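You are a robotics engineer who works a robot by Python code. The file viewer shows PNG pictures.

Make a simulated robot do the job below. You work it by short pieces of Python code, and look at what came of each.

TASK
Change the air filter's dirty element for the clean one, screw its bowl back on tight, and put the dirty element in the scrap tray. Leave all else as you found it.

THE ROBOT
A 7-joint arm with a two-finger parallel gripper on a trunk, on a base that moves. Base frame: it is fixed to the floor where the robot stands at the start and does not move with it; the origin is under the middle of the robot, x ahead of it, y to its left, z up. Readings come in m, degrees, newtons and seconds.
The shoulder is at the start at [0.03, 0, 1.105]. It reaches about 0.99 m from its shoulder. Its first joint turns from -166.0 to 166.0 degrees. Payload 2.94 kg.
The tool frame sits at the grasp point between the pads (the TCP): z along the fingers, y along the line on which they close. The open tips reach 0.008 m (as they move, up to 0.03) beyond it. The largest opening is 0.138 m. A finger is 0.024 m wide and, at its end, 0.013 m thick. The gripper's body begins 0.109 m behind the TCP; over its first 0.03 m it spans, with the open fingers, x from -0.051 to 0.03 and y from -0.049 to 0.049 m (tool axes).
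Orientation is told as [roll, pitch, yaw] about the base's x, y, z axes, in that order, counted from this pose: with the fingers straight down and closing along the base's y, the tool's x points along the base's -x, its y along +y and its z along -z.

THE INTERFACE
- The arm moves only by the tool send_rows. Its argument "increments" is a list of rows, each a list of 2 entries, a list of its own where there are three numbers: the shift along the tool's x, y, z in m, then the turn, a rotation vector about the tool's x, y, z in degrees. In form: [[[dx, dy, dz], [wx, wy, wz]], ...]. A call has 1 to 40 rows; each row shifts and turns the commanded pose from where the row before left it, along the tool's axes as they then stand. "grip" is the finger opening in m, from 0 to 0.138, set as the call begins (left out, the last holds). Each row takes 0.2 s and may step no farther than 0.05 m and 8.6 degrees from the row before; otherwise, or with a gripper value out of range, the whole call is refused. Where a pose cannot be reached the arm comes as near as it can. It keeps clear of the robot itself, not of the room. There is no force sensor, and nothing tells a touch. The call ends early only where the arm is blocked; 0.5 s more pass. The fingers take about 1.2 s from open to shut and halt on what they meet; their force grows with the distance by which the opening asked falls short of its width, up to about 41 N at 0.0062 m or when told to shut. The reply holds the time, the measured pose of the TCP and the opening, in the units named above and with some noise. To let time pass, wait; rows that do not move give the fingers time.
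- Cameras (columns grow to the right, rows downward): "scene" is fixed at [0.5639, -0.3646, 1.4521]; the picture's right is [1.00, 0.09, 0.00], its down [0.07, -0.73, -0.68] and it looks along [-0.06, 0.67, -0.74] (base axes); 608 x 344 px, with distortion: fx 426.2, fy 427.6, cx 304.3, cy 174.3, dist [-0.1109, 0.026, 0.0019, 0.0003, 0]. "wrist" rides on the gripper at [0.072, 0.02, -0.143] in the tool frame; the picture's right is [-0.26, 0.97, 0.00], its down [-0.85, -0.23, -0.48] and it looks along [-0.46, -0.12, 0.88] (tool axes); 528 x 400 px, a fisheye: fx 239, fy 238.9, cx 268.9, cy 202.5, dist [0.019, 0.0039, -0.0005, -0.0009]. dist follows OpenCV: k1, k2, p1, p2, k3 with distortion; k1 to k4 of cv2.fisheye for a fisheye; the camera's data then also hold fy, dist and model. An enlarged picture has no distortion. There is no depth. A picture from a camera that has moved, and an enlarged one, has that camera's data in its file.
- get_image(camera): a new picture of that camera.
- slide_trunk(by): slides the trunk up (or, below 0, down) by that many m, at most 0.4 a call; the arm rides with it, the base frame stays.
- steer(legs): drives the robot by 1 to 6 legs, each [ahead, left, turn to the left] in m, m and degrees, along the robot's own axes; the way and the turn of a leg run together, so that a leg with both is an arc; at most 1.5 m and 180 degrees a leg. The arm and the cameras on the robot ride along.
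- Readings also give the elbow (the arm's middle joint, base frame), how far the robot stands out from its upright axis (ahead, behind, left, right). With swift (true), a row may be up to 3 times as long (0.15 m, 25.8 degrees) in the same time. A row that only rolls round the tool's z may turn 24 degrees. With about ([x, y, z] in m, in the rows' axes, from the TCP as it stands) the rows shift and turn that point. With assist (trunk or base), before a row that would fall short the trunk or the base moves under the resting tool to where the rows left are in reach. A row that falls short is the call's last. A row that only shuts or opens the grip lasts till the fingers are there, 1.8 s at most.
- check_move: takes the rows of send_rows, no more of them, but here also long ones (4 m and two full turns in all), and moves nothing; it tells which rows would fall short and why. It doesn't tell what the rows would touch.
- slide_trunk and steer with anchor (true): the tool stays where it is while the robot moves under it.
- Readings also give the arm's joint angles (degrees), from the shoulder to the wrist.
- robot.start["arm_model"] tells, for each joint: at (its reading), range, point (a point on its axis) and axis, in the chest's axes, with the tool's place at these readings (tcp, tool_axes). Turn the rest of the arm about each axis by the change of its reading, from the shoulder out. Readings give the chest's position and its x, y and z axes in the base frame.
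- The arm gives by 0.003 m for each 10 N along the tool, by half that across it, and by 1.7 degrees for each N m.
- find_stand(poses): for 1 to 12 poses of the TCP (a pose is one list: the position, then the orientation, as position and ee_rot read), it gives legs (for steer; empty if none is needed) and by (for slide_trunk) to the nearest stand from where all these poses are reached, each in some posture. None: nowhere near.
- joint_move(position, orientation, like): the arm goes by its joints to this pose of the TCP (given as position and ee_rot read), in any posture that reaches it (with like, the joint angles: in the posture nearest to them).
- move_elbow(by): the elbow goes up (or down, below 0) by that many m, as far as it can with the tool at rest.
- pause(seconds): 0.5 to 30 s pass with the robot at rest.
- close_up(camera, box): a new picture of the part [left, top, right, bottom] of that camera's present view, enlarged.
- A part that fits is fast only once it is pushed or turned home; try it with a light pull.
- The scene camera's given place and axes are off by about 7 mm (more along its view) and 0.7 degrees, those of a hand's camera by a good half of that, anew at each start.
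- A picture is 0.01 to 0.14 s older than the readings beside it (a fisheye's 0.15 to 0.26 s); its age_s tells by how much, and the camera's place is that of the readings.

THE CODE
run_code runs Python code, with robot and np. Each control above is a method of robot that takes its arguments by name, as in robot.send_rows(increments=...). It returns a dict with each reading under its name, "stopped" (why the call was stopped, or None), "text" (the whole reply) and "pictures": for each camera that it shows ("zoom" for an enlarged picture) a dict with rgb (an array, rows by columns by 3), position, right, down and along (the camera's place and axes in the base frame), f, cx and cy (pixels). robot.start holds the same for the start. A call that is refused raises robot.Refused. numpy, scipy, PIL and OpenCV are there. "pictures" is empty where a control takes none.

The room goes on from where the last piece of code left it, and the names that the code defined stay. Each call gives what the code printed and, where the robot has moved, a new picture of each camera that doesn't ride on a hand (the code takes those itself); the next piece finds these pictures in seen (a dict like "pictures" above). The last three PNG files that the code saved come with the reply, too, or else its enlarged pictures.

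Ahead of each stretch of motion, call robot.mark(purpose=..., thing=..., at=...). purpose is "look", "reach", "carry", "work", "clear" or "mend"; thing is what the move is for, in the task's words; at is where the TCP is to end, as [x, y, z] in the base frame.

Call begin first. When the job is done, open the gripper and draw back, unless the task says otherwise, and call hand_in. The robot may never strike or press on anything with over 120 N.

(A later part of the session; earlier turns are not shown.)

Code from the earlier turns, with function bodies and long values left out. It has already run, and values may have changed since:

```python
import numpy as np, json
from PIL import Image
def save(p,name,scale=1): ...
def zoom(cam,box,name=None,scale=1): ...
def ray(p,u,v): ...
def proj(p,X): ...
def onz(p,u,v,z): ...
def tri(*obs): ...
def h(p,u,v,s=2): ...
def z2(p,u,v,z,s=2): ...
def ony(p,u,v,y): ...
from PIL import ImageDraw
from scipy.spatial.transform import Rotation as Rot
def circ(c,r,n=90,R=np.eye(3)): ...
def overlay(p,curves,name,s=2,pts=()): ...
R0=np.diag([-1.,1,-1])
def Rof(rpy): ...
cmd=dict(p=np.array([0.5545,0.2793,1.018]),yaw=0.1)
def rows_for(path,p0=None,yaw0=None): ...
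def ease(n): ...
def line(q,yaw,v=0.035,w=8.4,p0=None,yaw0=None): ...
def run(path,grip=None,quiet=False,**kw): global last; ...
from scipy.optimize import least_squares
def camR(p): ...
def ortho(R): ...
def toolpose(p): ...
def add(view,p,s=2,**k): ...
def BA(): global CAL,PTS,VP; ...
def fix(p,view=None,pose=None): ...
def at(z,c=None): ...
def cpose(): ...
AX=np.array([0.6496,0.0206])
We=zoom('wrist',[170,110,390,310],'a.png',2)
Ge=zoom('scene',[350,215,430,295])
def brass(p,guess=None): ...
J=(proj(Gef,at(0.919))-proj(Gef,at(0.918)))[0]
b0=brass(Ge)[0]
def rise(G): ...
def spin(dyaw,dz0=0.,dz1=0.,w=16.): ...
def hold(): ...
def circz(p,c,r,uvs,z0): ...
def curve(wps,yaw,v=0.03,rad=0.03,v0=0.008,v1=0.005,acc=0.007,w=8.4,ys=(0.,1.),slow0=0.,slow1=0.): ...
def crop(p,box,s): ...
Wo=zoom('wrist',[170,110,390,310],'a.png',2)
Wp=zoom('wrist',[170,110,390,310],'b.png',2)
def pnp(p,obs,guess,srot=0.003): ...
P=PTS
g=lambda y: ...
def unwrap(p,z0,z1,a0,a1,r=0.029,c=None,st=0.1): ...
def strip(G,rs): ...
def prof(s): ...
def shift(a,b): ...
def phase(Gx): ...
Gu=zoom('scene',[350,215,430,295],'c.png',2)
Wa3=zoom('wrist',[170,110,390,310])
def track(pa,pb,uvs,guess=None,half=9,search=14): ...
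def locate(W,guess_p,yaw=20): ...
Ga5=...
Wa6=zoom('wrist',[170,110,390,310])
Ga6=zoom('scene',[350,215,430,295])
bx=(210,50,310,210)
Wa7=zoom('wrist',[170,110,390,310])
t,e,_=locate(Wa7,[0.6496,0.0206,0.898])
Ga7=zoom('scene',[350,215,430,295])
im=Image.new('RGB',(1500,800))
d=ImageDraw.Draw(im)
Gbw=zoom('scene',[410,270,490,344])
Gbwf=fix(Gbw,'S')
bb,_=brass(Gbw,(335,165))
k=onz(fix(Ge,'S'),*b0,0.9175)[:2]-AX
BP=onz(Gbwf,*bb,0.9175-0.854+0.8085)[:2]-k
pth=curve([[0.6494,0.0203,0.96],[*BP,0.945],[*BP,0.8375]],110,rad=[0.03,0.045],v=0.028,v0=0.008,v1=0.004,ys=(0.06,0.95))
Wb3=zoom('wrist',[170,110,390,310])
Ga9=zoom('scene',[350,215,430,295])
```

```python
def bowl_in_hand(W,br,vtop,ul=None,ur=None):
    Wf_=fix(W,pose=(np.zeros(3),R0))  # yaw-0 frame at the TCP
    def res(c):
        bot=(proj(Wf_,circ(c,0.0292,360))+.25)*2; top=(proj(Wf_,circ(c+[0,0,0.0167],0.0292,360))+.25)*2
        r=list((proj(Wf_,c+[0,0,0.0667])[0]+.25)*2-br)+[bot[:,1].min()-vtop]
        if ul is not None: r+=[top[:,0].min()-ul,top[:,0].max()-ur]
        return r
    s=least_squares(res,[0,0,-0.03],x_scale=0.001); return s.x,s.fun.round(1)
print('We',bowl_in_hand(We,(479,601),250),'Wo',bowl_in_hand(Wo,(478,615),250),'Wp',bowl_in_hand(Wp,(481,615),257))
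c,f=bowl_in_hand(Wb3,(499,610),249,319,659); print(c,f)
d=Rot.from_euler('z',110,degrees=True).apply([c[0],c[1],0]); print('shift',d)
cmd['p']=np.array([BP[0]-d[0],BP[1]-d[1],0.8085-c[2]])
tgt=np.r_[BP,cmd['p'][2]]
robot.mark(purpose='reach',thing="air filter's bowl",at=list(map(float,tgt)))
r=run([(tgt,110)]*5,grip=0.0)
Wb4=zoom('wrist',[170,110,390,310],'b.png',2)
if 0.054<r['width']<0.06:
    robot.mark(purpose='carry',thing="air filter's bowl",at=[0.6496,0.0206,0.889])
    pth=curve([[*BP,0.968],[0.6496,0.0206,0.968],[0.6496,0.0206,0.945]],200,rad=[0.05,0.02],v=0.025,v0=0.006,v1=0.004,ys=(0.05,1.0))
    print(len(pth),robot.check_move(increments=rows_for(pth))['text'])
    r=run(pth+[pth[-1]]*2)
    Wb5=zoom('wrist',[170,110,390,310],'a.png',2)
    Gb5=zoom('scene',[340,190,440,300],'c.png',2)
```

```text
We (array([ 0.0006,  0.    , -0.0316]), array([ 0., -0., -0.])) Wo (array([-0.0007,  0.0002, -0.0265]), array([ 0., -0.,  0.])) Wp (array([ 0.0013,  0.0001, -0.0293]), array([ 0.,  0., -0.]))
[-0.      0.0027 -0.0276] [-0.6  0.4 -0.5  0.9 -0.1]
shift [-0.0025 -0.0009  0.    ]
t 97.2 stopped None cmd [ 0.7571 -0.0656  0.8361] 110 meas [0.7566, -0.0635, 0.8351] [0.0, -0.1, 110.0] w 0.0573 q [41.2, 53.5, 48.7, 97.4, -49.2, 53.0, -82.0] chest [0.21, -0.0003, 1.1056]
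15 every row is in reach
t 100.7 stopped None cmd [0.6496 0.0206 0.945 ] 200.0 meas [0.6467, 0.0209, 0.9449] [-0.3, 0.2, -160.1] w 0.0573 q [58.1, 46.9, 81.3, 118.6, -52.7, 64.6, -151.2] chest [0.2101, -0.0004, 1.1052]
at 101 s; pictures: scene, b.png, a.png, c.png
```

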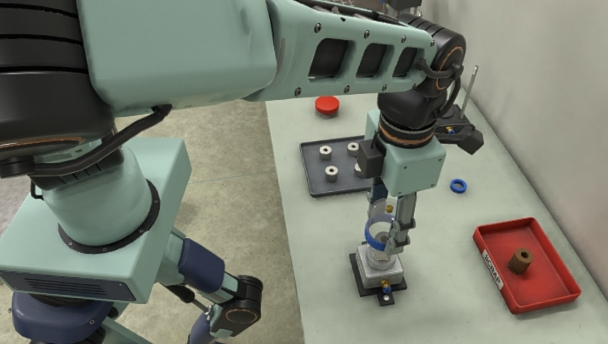

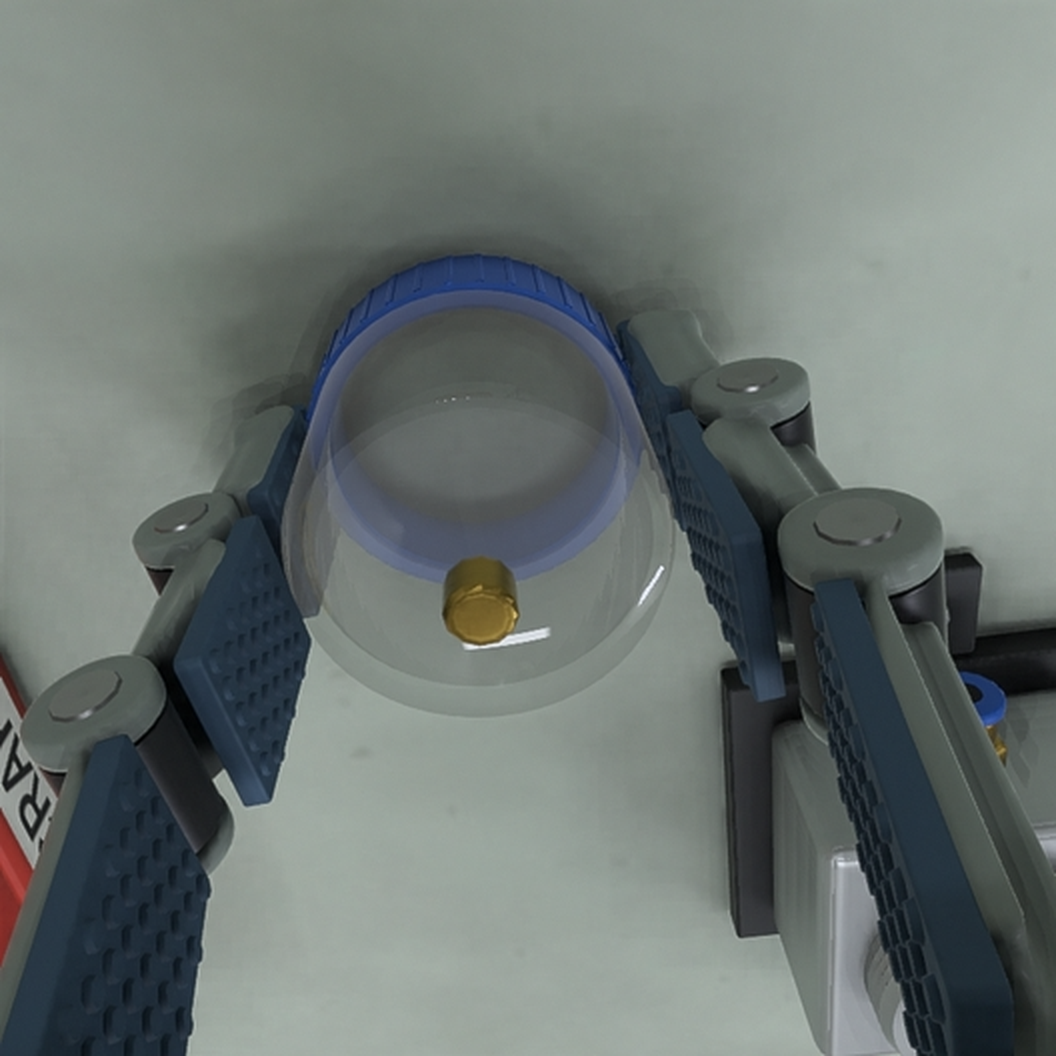

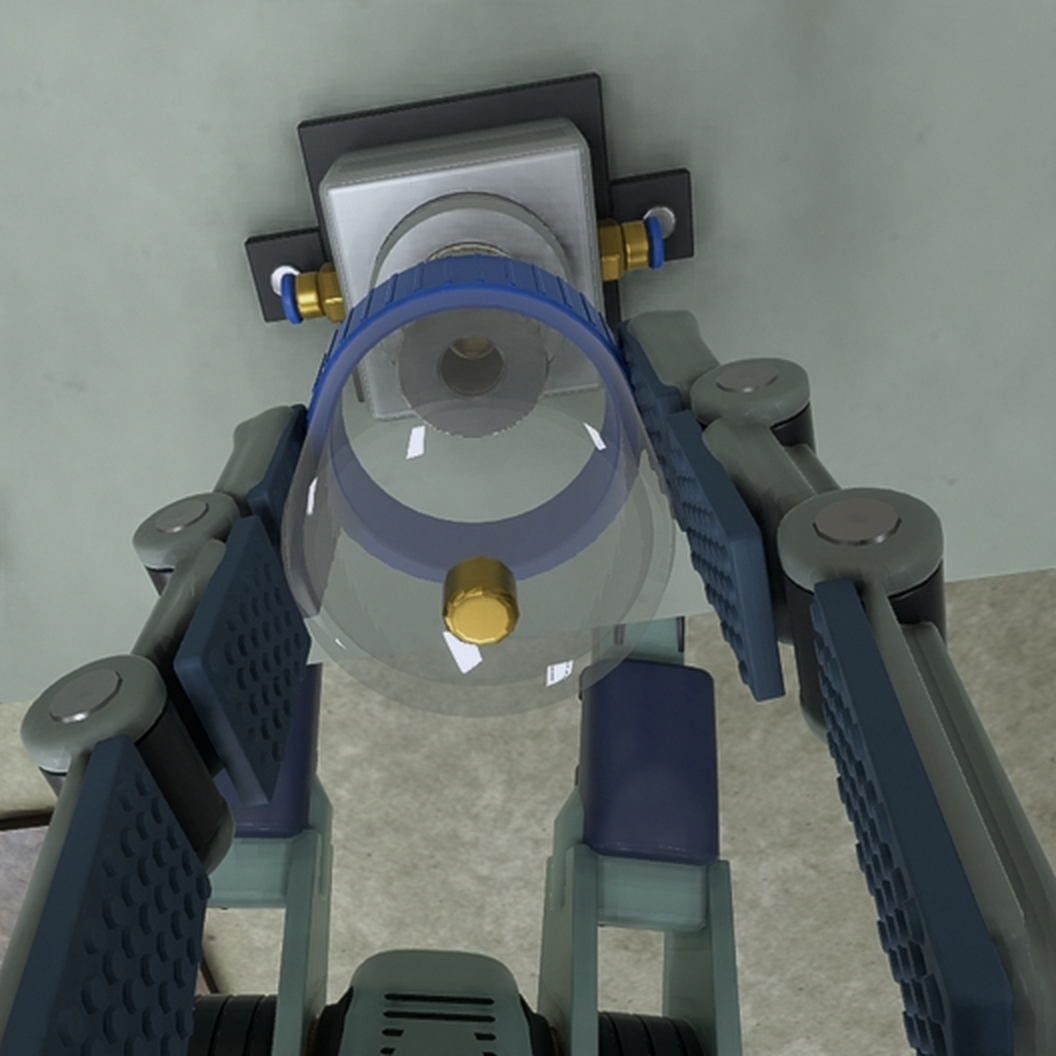

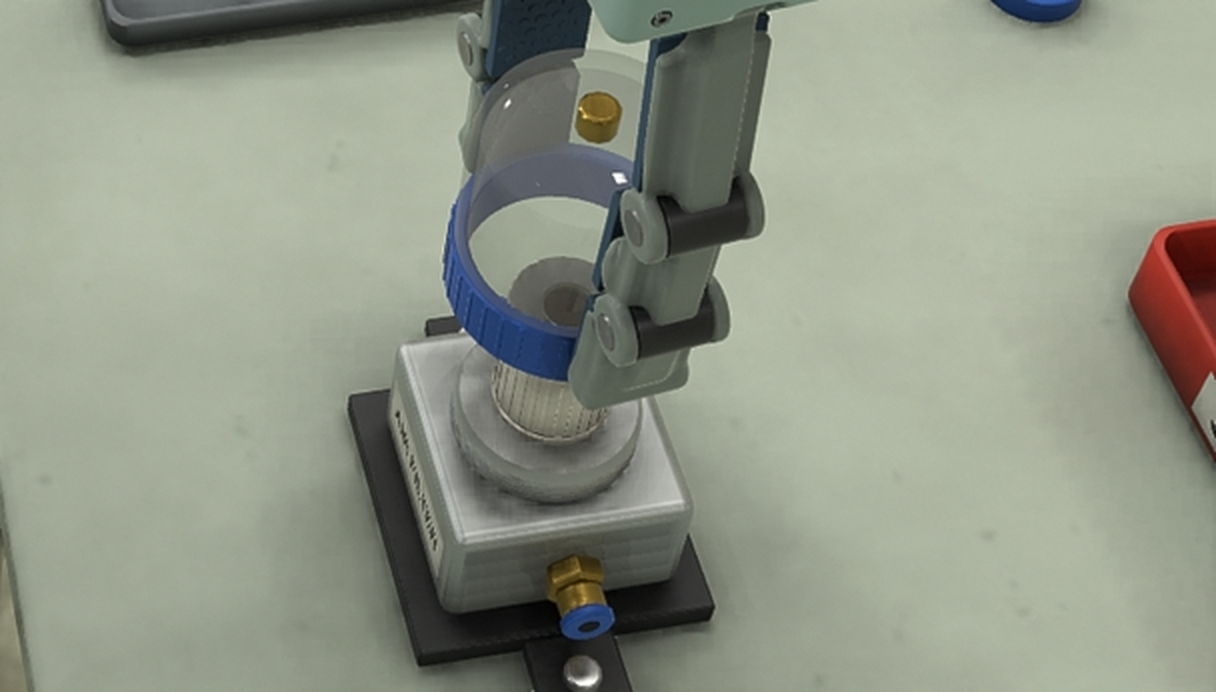

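```python
poseE=(np.array([0.6491,0.0207,0.8842]),Rof([0,0,-159.92])); Wef=fix(We,pose=poseE)
refsE=[((256,181),0.8153),((634,121),0.8153),((193,319),0.8125),((743,236),0.8125),((746,337),0.8125),((218,414),0.8125)]
RE=[z2(Wef,*uv,z) for uv,z in refsE]
def locateE(W,guess_p,yaw=200,rp=(0,0)):
    g=(np.array(guess_p),Rof([rp[0],rp[1],yaw])); gs=[tuple((proj(fix(W,pose=g),X)[0]+.25)*2) for X in RE]
    uv=track(We,W,[a for a,_ in refsE],gs,search=18)
    return pnp(W,list(zip(RE,uv)),g,srot=0.001)
t,e,_=locateE(Wb5,[0.6467,0.0209,0.945],rp=(-0.2,0.15)); print(t,e,_)
c,f=bowl_in_hand(Wb5,(481,614),254); print('in hand',c)
Wb5f=fix(Wb5,pose=(t,Rof(e))); Gb5f=fix(Gb5,'S')
Rz=Rof(e)@R0.T; bot=t+Rz@c; print('bottom',bot,'brass',t+Rz@(c+[0,0,0.0667]), 'tri',tri(h(Wb5f,481,614),h(Gb5f,599,111)))
cmd['p']=t.copy()
d=AX-bot[:2]; dz=0.869-bot[2]; q=t+np.r_[d,dz]; print(q)
robot.mark(purpose='carry',thing="air filter's bowl",at=[0.6496,0.0206,0.889])
pth=line(q,200,v=0.012)
pth=[(np.r_[t[:2]+d*min(1,2.5*(p[2]-t[2])/dz),p[2]],y) for p,y in pth]
r=run(pth+[pth[-1]]*2)
Wb6=zoom('wrist',[170,110,390,310],'a.png',2); Gb6=zoom('scene',[350,215,430,295],'c.png',2)
t,e,_=locateE(Wb6,q); print(t,e,_); bot=t+Rof(e)@R0.T@c; print('bottom',bot); 
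bb=brass(Gb6,(286,62))[0]; print('scene',onz(fix(Gb6,'S'),*bb,0.9175-0.854+bot[2])[:2]-k)
```

```text
[0.6468 0.0203 0.945 ] [  -0.1993    0.1463 -160.0432] 0.9
in hand [ 0.0006  0.0002 -0.0284]
bottom [0.6464 0.02   0.9165] brass [0.6463 0.0197 0.9832] tri (array([0.6468, 0.0196, 0.9837]), [0.00024723625273952507, 0.00024723625273954166])
[0.65   0.0209 0.8974]
t 102.2 stopped None cmd [0.65   0.0209 0.8974] 200.0 meas [0.6503, 0.0217, 0.8959] [-0.2, 0.1, -160.1] w 0.0573 q [53.6, 50.0, 74.1, 119.9, -58.4, 59.8, -148.0] chest [0.21, -0.0003, 1.1052]
[0.6499 0.0215 0.8961] [  -0.0017   -0.0019 -159.9841] 0.4
bottom [0.6494 0.0211 0.8676]
scene [0.6504 0.0217]
at 102 s; pictures: scene, a.png, c.png
```

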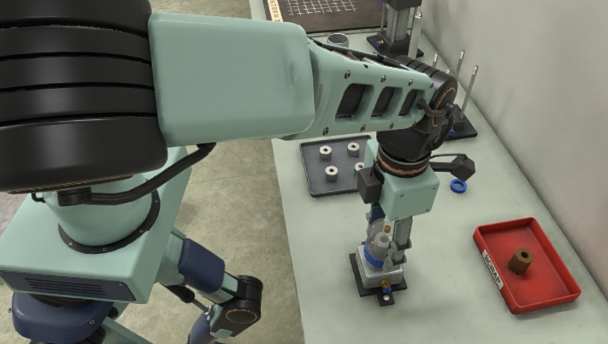

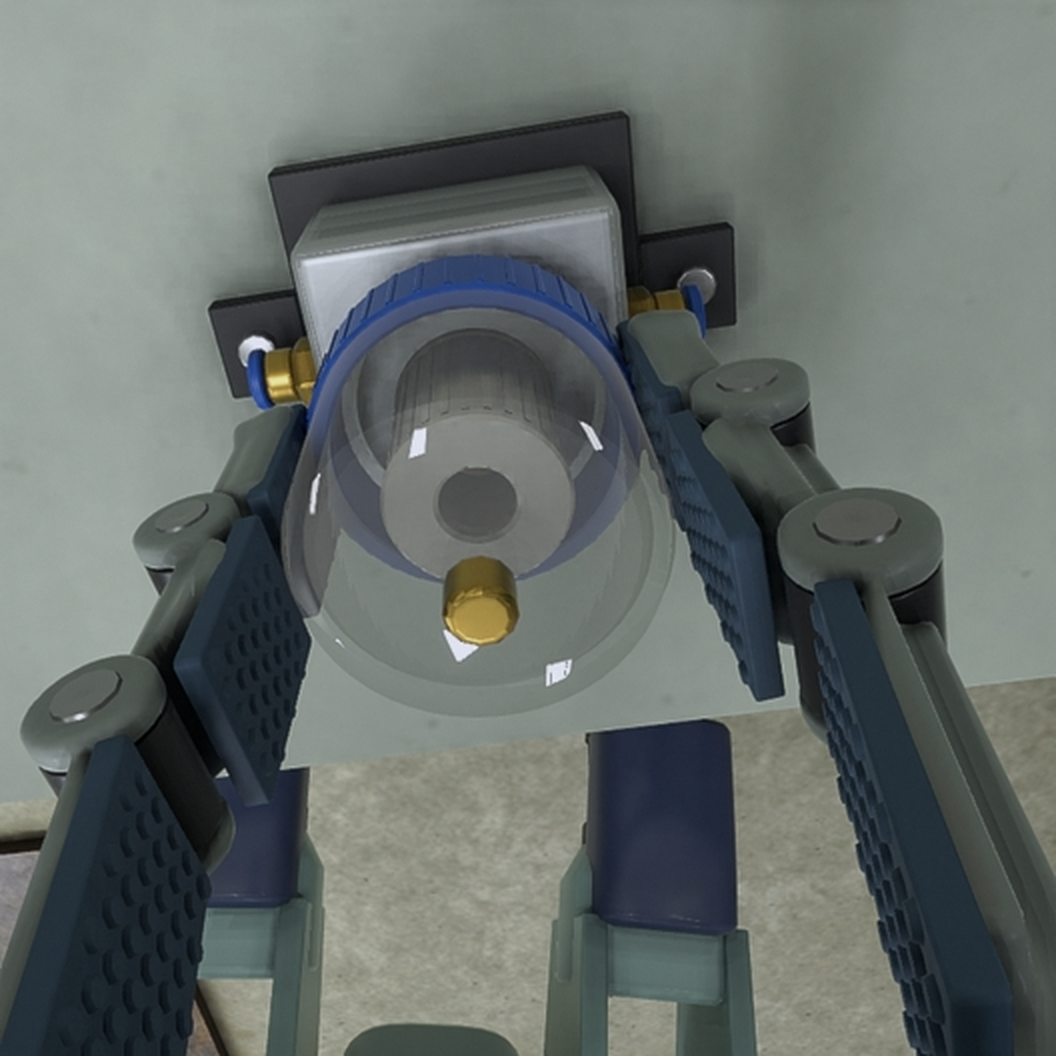

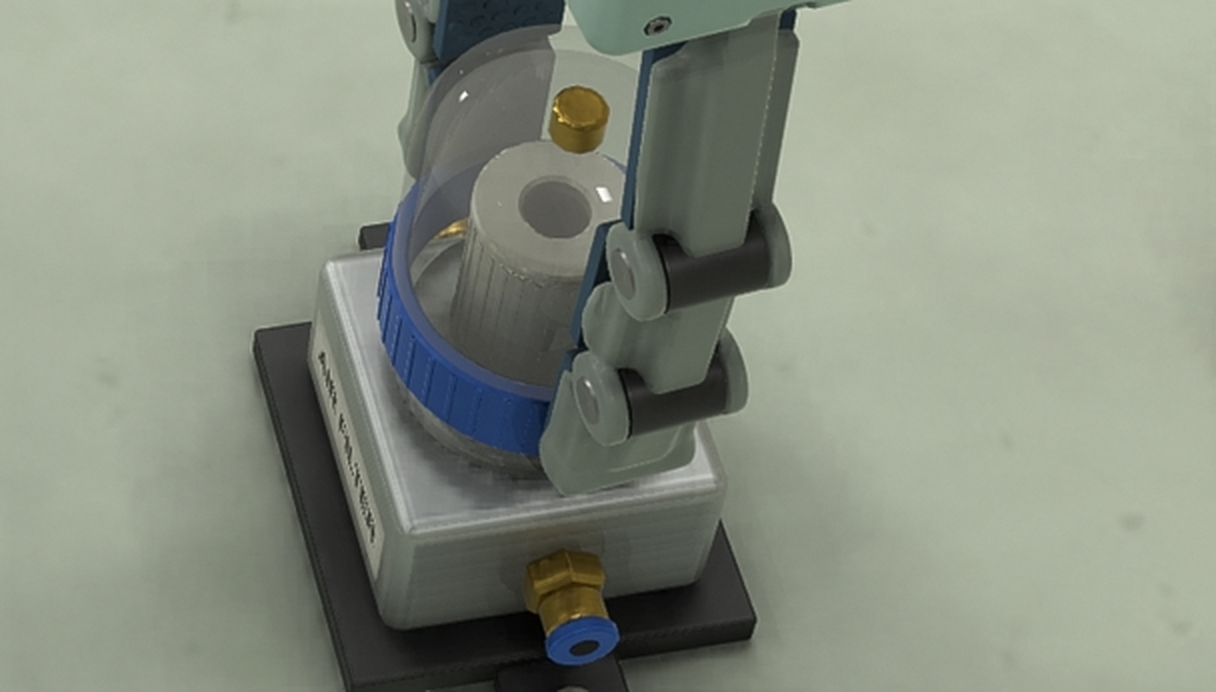

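```python
cmd['p']=np.array([0.6503,0.0215,0.8963])
def rise2(Gx):
    b,n=brass(Gx,(283,78)); d=b-b0; rs=d[1]/J[1]; return round(float(rs),2),'side px',round(float(d[0]-rs*J[0]),2),round(n)
robot.mark(purpose='carry',thing="air filter's bowl",at=[0.6498,0.0208,0.8885])
pth=[(np.array([0.6498,0.0208,z]),200) for z in (0.8955,0.8935,0.891,0.889,0.8875,0.887,0.887)]
r=run(pth)
Wb7=zoom('wrist',[170,110,390,310],'a.png',2); Gb7=zoom('scene',[350,215,430,295],'c.png',2)
print(locateE(Wb7,[0.6498,0.0208,0.8885]),rise2(Gb7),phase(Gb7))
```

```text
t 103.7 stopped None cmd [0.6498 0.0208 0.887 ] 200 meas [0.6491, 0.0219, 0.887] [0.0, 0.0, -160.2] w 0.0573 q [52.9, 50.5, 72.9, 120.2, -59.4, 58.9, -147.3] chest [0.2099, -0.0003, 1.1052]
(array([0.6492, 0.0209, 0.8877]), array([  -0.0028,   -0.0012, -160.0598]), np.float64(0.4)) (6.18, 'side px', 0.1, 680) (np.float64(-0.1), np.float64(0.99))
at 104 s; pictures: scene, a.png, c.png
```

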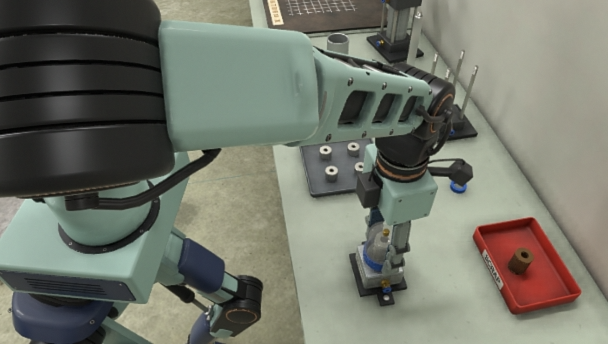

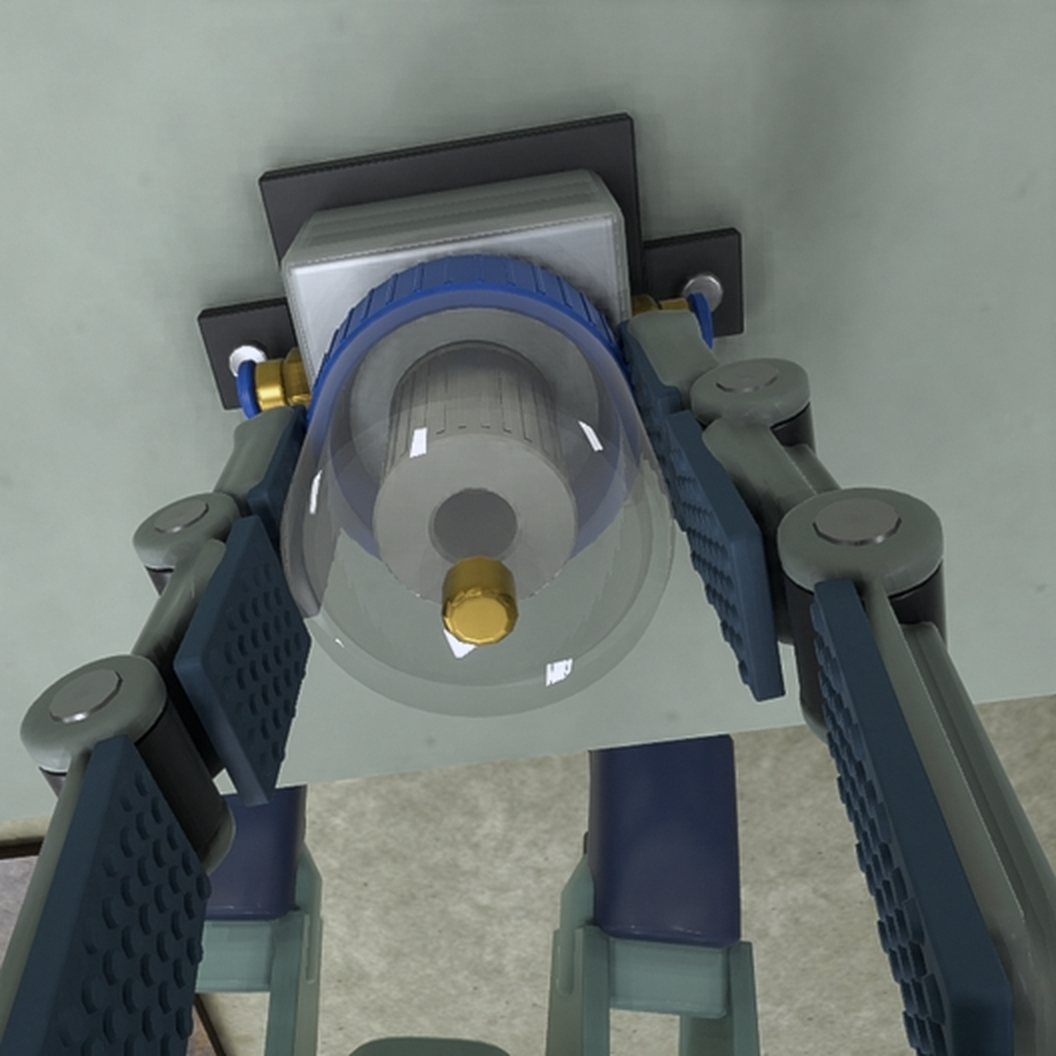

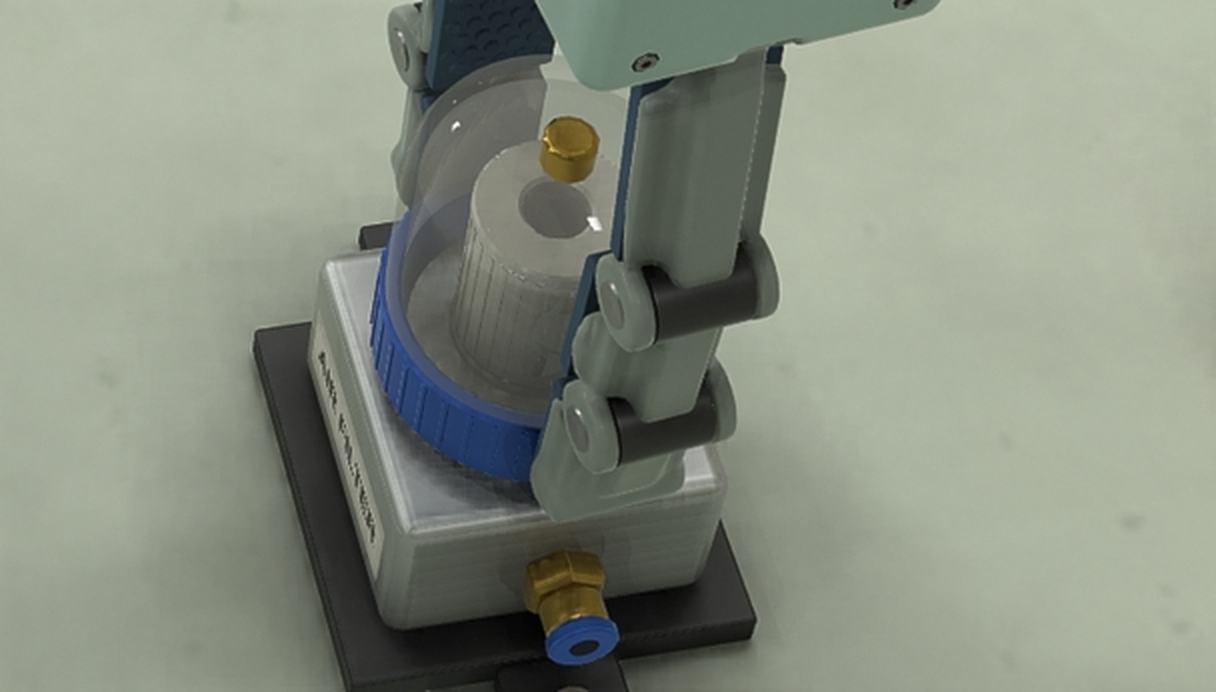

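```python
robot.mark(purpose='work',thing="air filter's bowl",at=[0.6498,0.0208,0.886])
r=run(spin(-378,-0.001,-0.0005,w=15))
Wc4=zoom('wrist',[170,110,390,310],'a.png',2); Gc4=zoom('scene',[350,215,430,295],'c.png',2)
print(rise2(Gc4),phase(Gc4))
```

```text
t 109.7 stopped None cmd [0.6498 0.0208 0.8855] -178.0 meas [0.6488, 0.0212, 0.8862] [-0.1, -0.2, -178.1] w 0.0573 q [-16.3, 24.5, -15.8, 120.1, 11.0, 36.9, 171.4] chest [0.21, -0.0003, 1.1051]
(5.42, 'side px', -10.95, 71) (np.float64(2.4), np.float64(0.61))
at 110 s; pictures: scene, a.png, c.png
```

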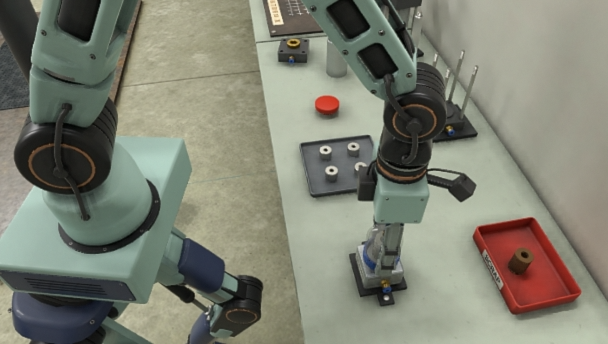

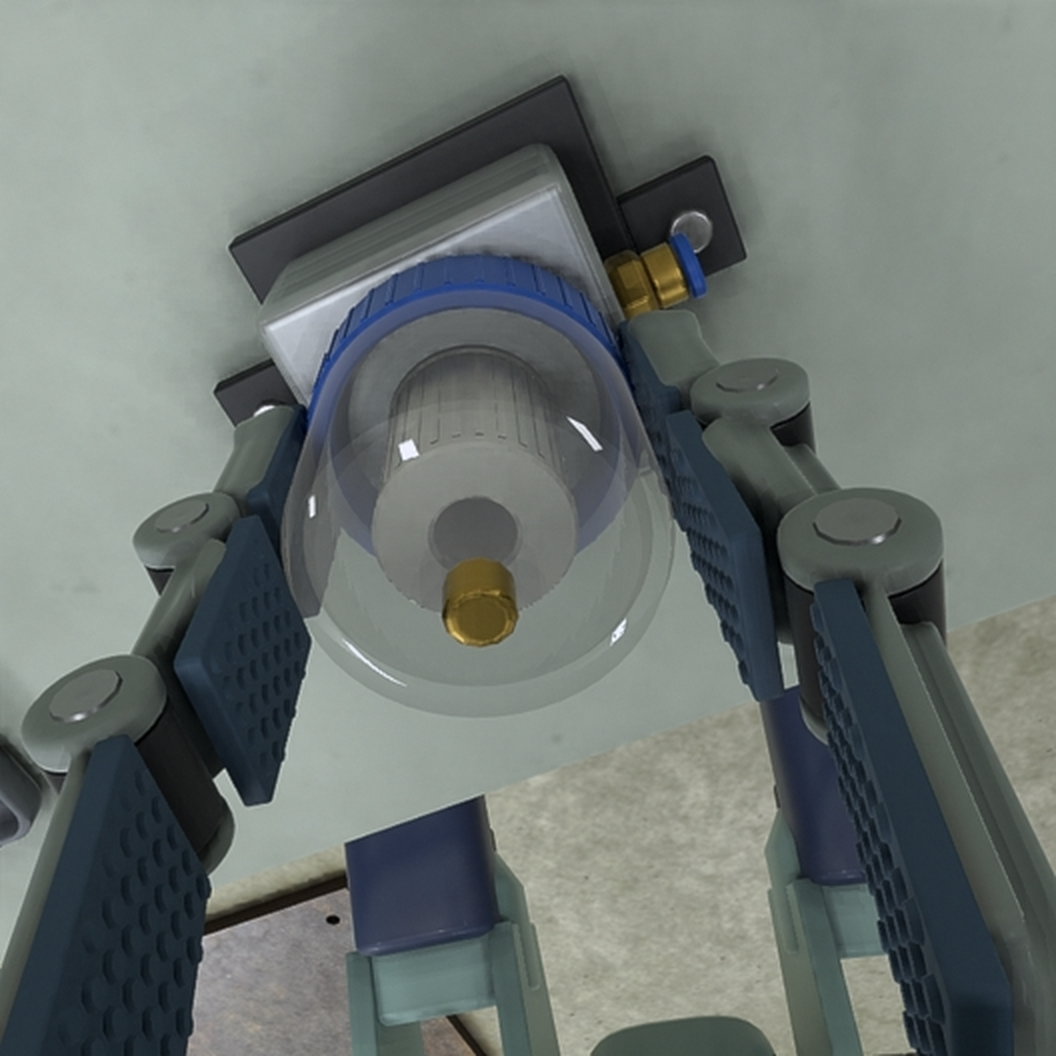

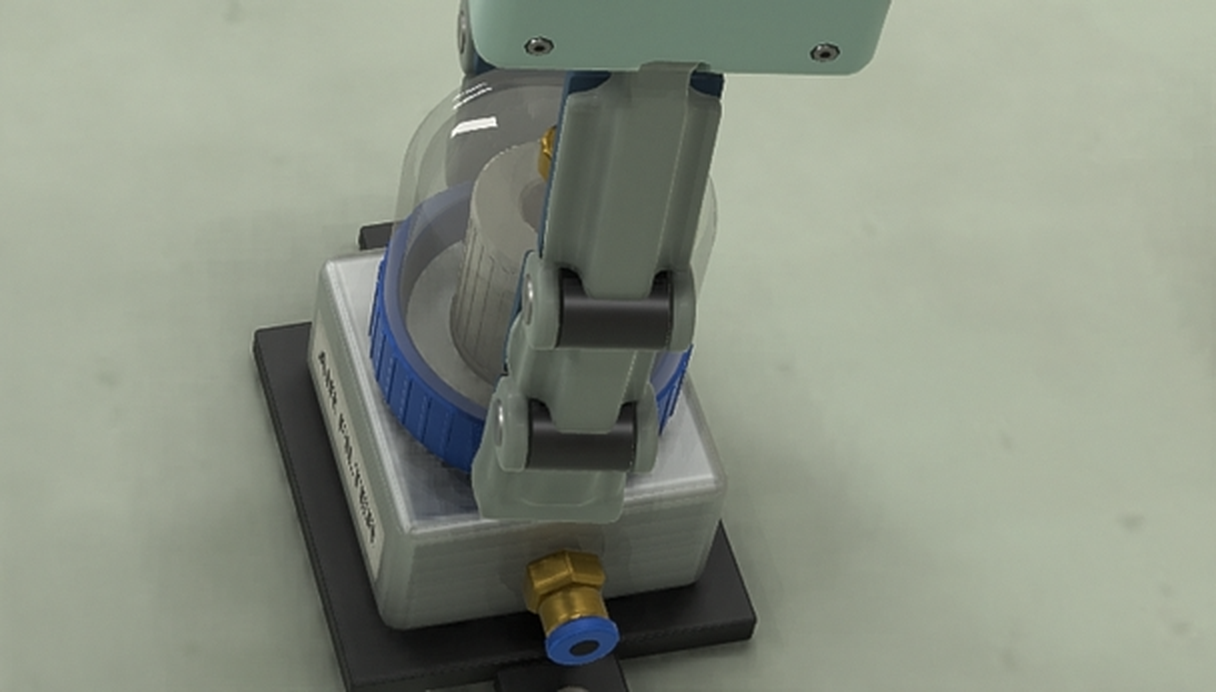

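```python
robot.mark(purpose='work',thing="air filter's bowl",at=[0.6498,0.0208,0.886])
r=run(hold()+spin(378,0,0,w=22),grip=0.076)
Gd1=zoom('scene',[350,215,430,295]); print(rise2(Gd1),phase(Gd1))
Wd1=zoom('wrist',[170,110,390,310],'b.png',2); print(locateE(Wd1,[0.6498,0.0208,0.8855]))
if rise2(Gd1)[0]<5:
    robot.mark(purpose='work',thing="air filter's bowl",at=[0.6498,0.0208,0.8835])
    r=run(hold()+spin(-365,-0.001,-0.001,w=15),grip=0.0)
    Wd2=zoom('wrist',[170,110,390,310],'a.png',2); Gd2=zoom('scene',[350,215,430,295],'c.png',2)
    print(rise2(Gd2),phase(Gd2))
```

```text
t 114.7 stopped None cmd [0.6498 0.0208 0.8855] 200.0 meas [0.65, 0.0221, 0.8869] [0.1, 0.0, -159.8] w 0.0761 q [50.0, 45.2, 67.4, 120.1, -54.3, 53.9, -151.3] chest [0.2101, 0.0001, 1.1044]
(4.11, 'side px', -0.03, 677) (np.float64(1.8), np.float64(0.99))
(array([0.6493, 0.0222, 0.8857]), array([  -0.   ,   -0.017, -161.088]), np.float64(9.4))
t 121.1 stopped None cmd [0.6498 0.0208 0.8835] -165.0 meas [0.6497, 0.021, 0.8847] [0.1, 0.2, -165.4] w 0.0577 q [-16.2, 24.6, -15.5, 120.3, 10.8, 36.3, 158.9] chest [0.2097, 0.0001, 1.1042]
(1.93, 'side px', 0.19, 689) (np.float64(-2.7), np.float64(0.99))
at 121 s; pictures: scene, b.png, a.png, c.png
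```

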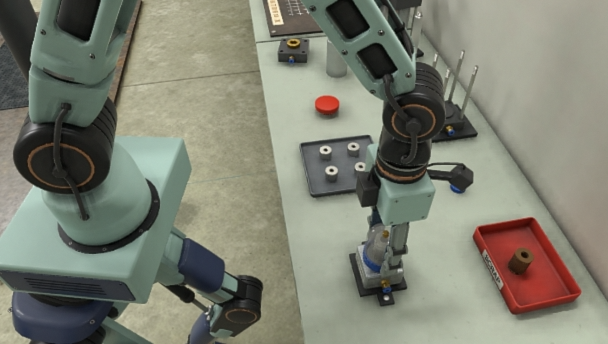

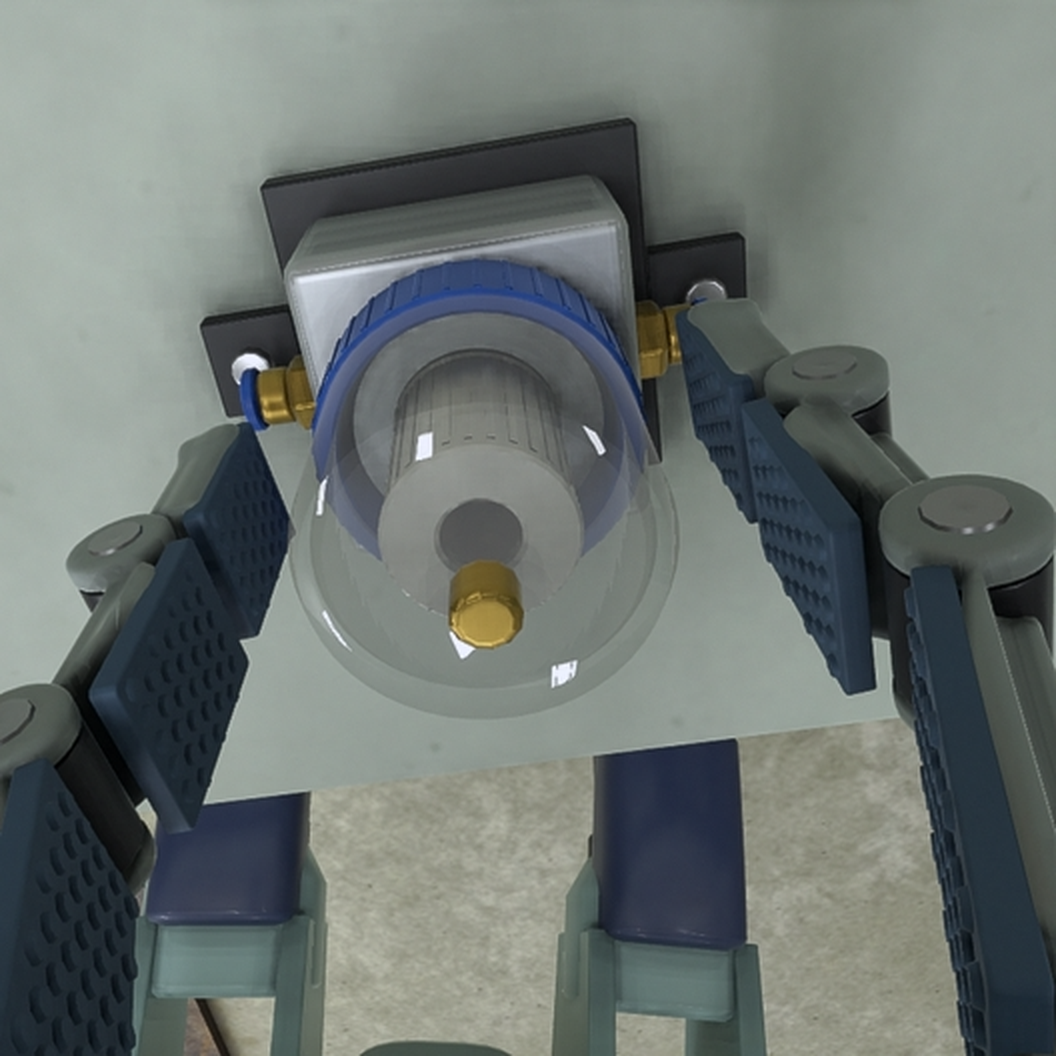

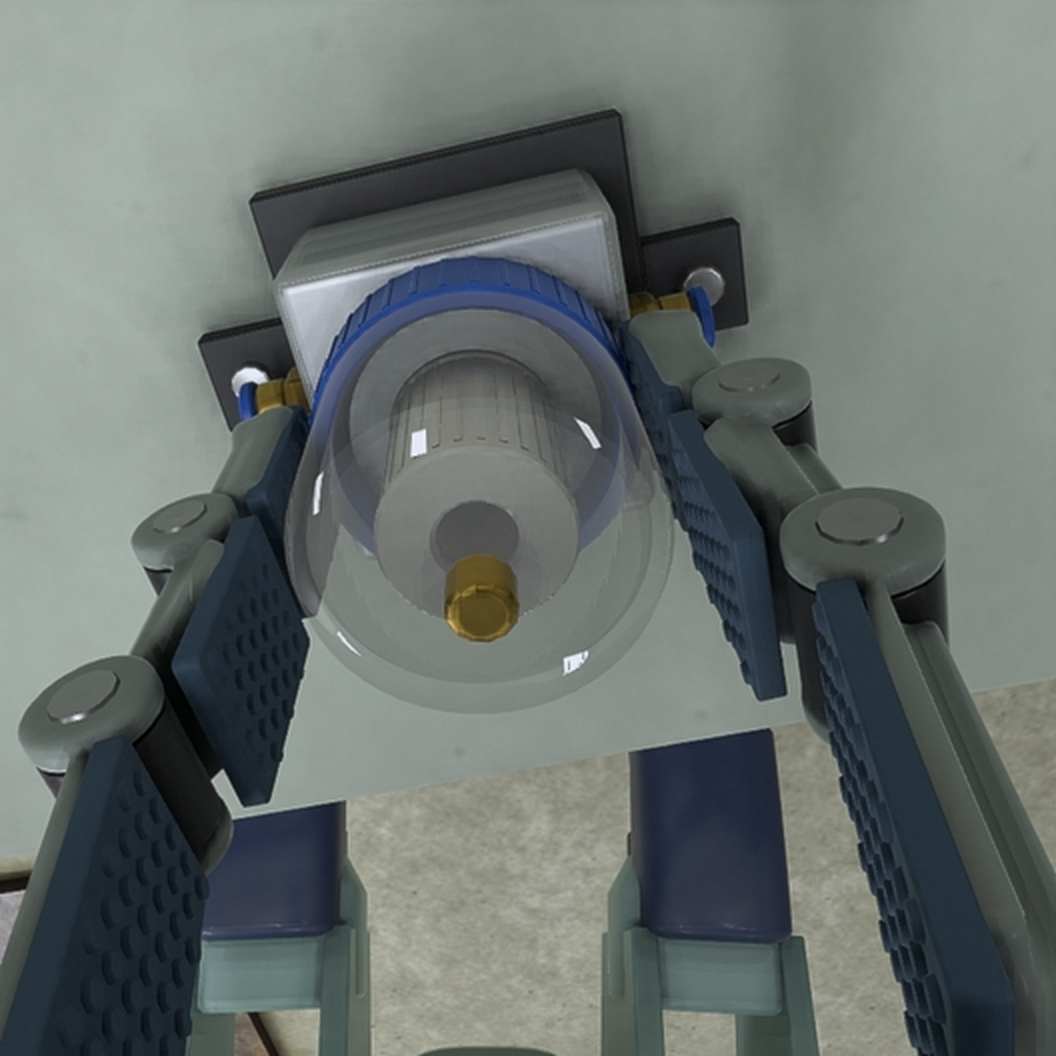

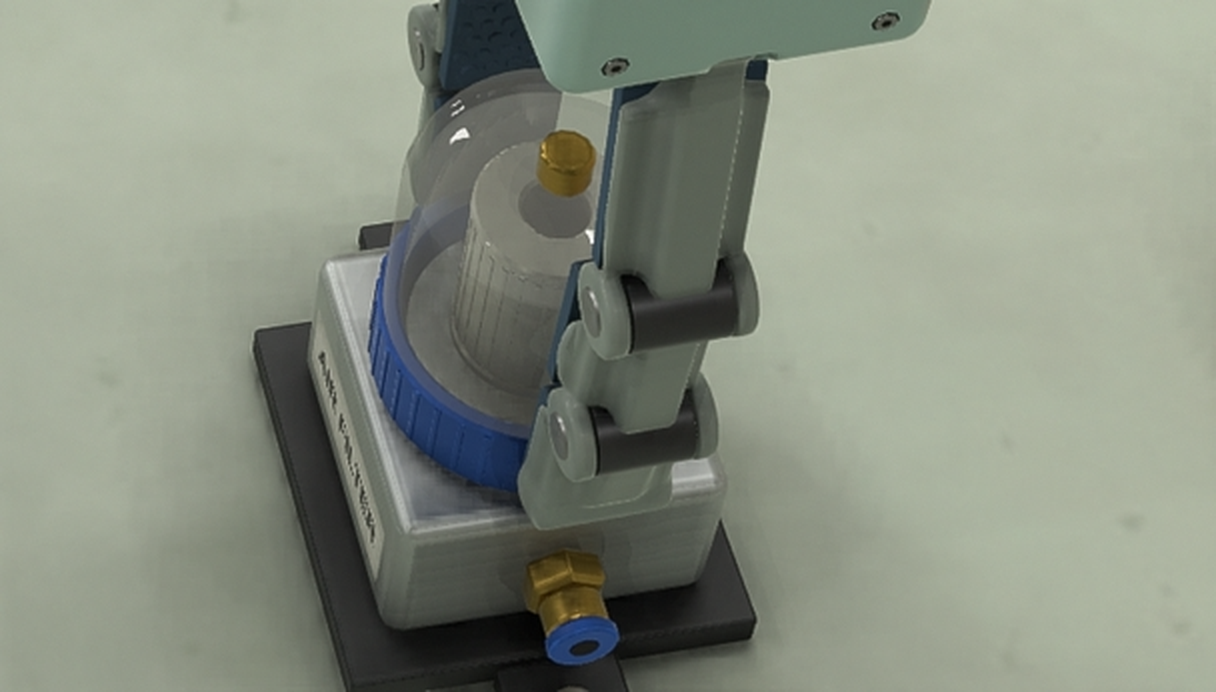

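```python
robot.mark(purpose='work',thing="air filter's bowl",at=[0.6496,0.0206,0.883])
r=run(hold()+[(p+[-0.0002,-0.0003,0],y) for p,y in spin(365,-0.001,0,w=22)],grip=0.076)
Ge1=zoom('scene',[350,215,430,295]); print(rise2(Ge1),phase(Ge1))
We1=zoom('wrist',[170,110,390,310],'b.png',2)
robot.mark(purpose='work',thing="air filter's bowl",at=[0.6496,0.0206,0.882])
p=cmd['p'].copy(); y=cmd['yaw']; pth=hold()
for a,dz in [(4,-0.0005),(8,-0.0005)]+[(15,0)]*19+[(12,0),(8,-0.0005),(8,-0.0005),(6,0),(5,0),(4,0),(4,0),(3,0)]:
    p=p+[0,0,dz]; y-=a; pth.append((p,y))
print(200-y)
r=run(pth,grip=0.0)
We2=zoom('wrist',[170,110,390,310],'a.png',2); Ge2=zoom('scene',[350,215,430,295],'c.png',2)
print(rise2(Ge2),phase(Ge2))
```

```text
t 126.0 stopped None cmd [0.6496 0.0205 0.8825] 200.0 meas [0.6511, 0.0219, 0.8838] [0.2, 0.2, -160.0] w 0.0753 q [50.2, 46.1, 67.7, 120.4, -55.6, 54.0, -150.1] chest [0.2101, 0.0001, 1.1043]
(2.05, 'side px', -0.12, 676) (np.float64(-3.5), np.float64(0.98))
347.0
t 133.0 stopped None cmd [0.6496 0.0205 0.8805] -147.0 meas [0.6513, 0.0219, 0.8823] [0.0, 0.2, -145.3] w 0.0577 q [-12.6, 24.6, -11.3, 120.3, 8.1, 35.6, 141.1] chest [0.2106, 0.0003, 1.1046]
(0.18, 'side px', -0.09, 678) (np.float64(-3.1), np.float64(0.99))
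at 133 s; pictures: scene, b.png, a.png, c.png
```

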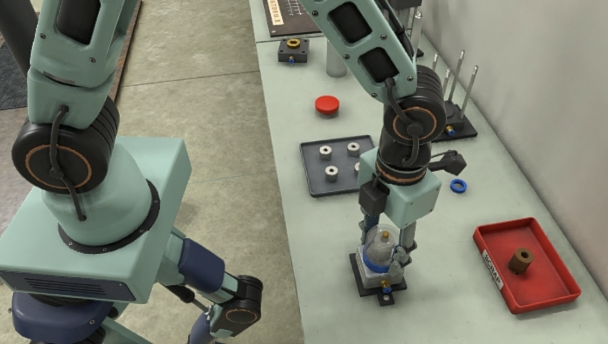

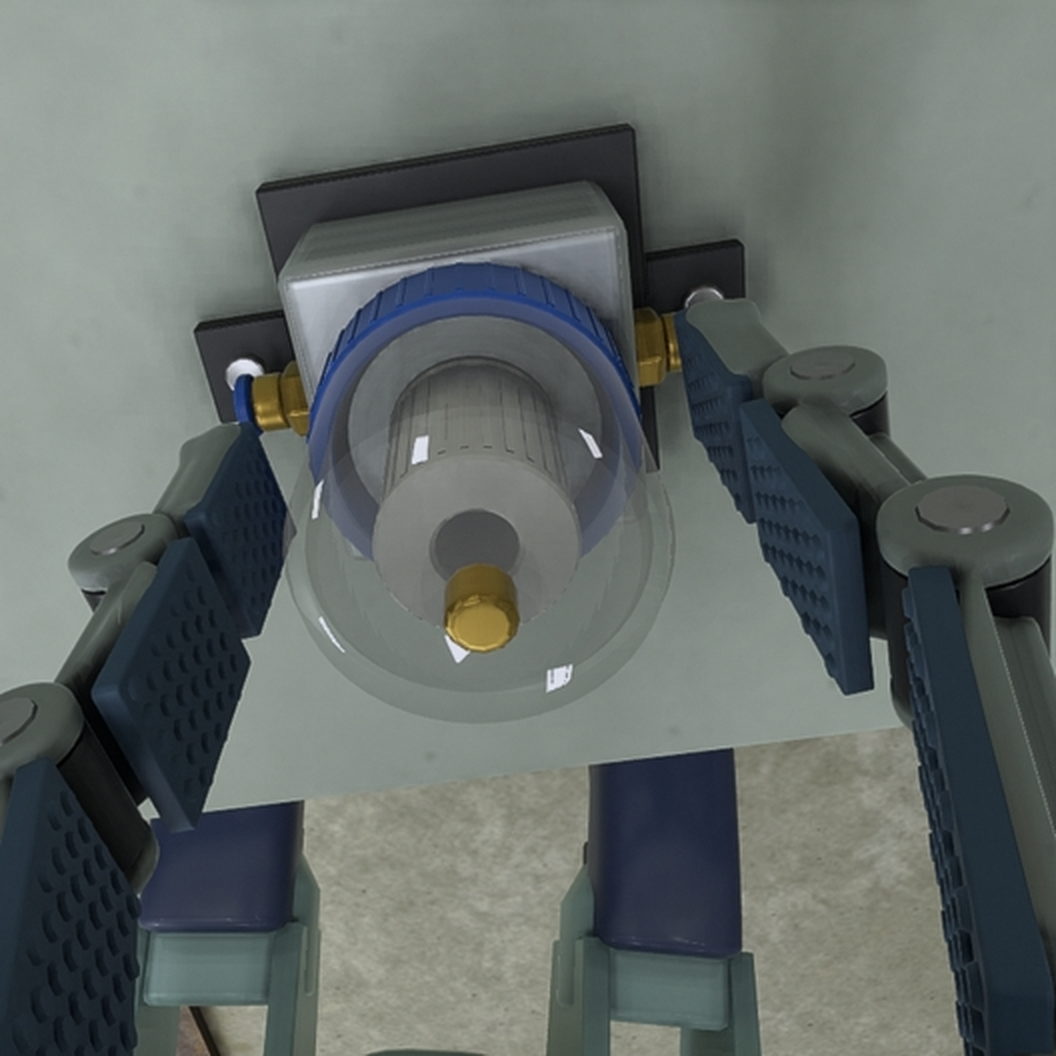

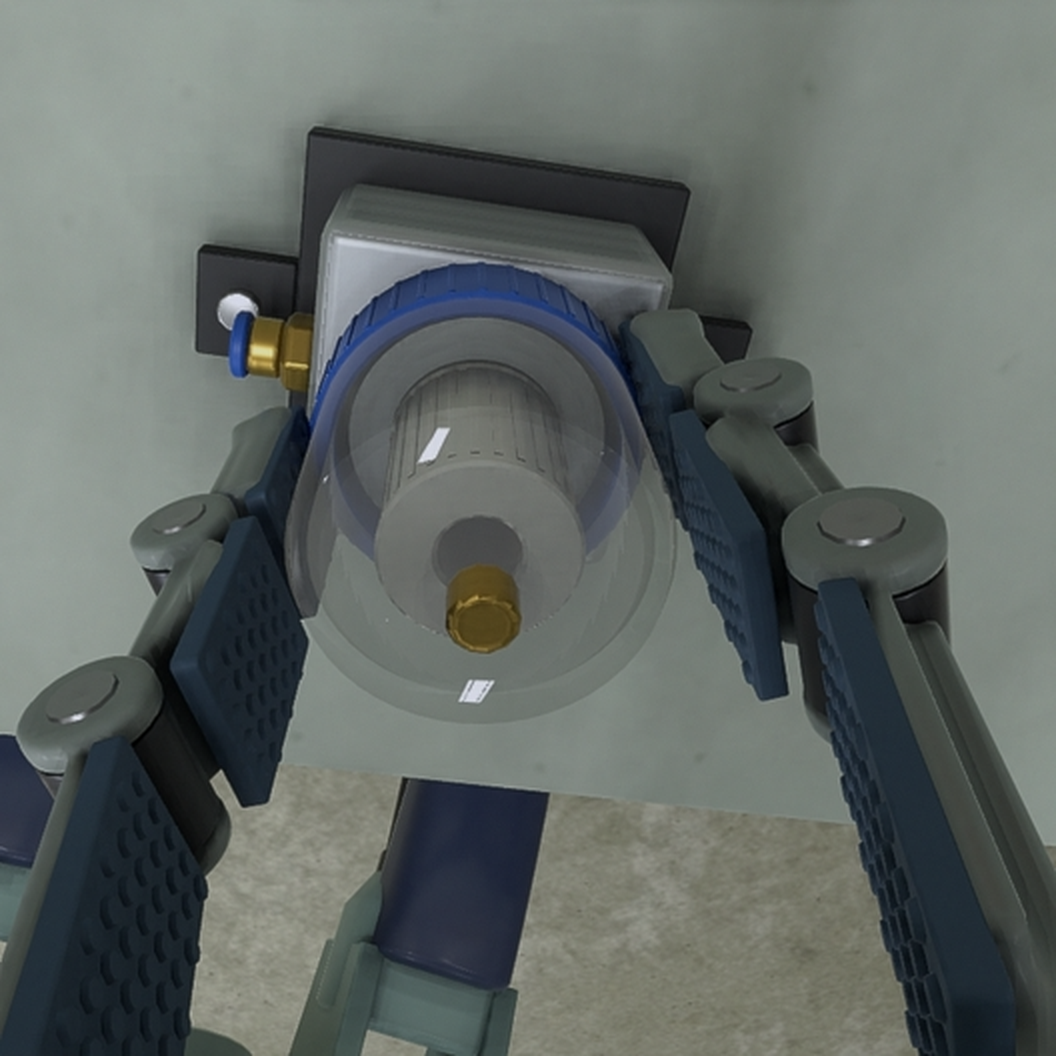

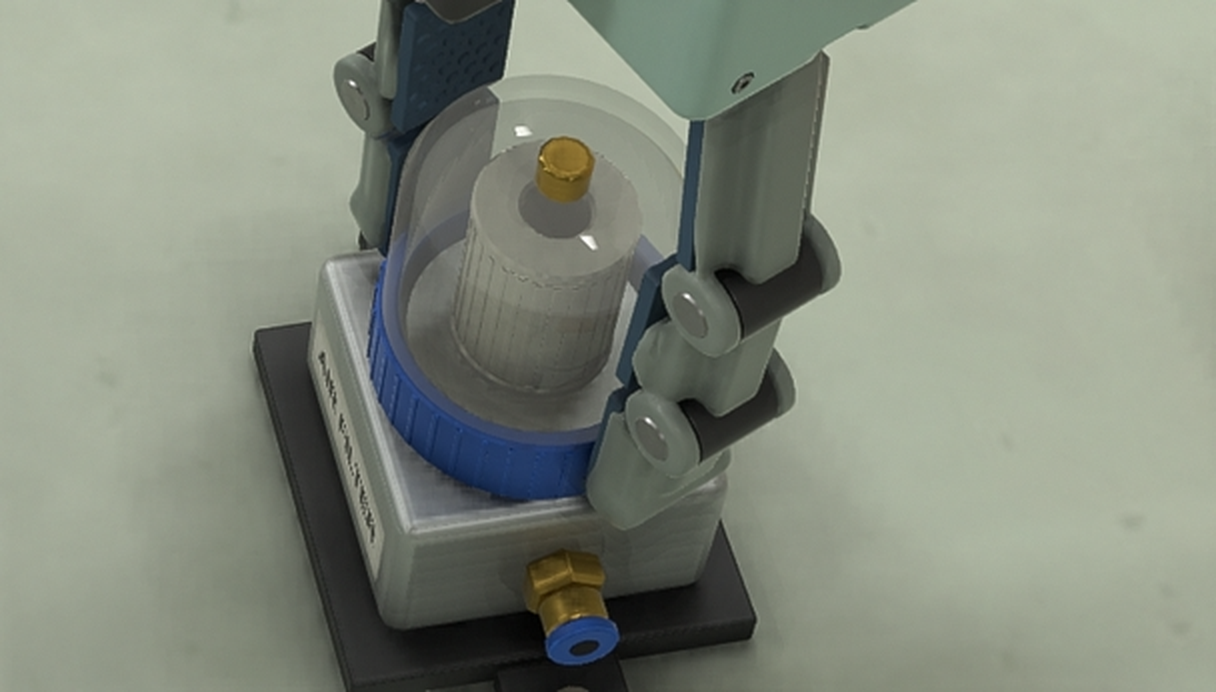

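```python
robot.mark(purpose='work',thing="air filter's bowl",at=[0.6496,0.0206,0.882])
p=cmd['p'].copy(); y=cmd['yaw']
r=run([(p,y-2),(p,y-4.5),(p,y-7),(p,y-7)])
We3=zoom('wrist',[170,110,390,310],'a.png',2); Ge3=zoom('scene',[350,215,430,295],'c.png',2)
print(rise2(Ge3),phase(Ge3),shift(strip(Ge2,0.1),strip(Ge3,0.1)))
```

```text
t 134.4 stopped None cmd [0.6496 0.0205 0.8805] -154.0 meas [0.6509, 0.0214, 0.8822] [0.0, -0.1, -152.8] w 0.0577 q [-14.4, 24.8, -13.4, 120.2, 9.4, 36.0, 147.6] chest [0.2109, 0.0004, 1.1046]
(0.14, 'side px', -0.09, 678) (np.float64(-3.1), np.float64(0.99)) (np.float64(0.0), np.float64(1.0))
at 134 s; pictures: scene, a.png, c.png
```

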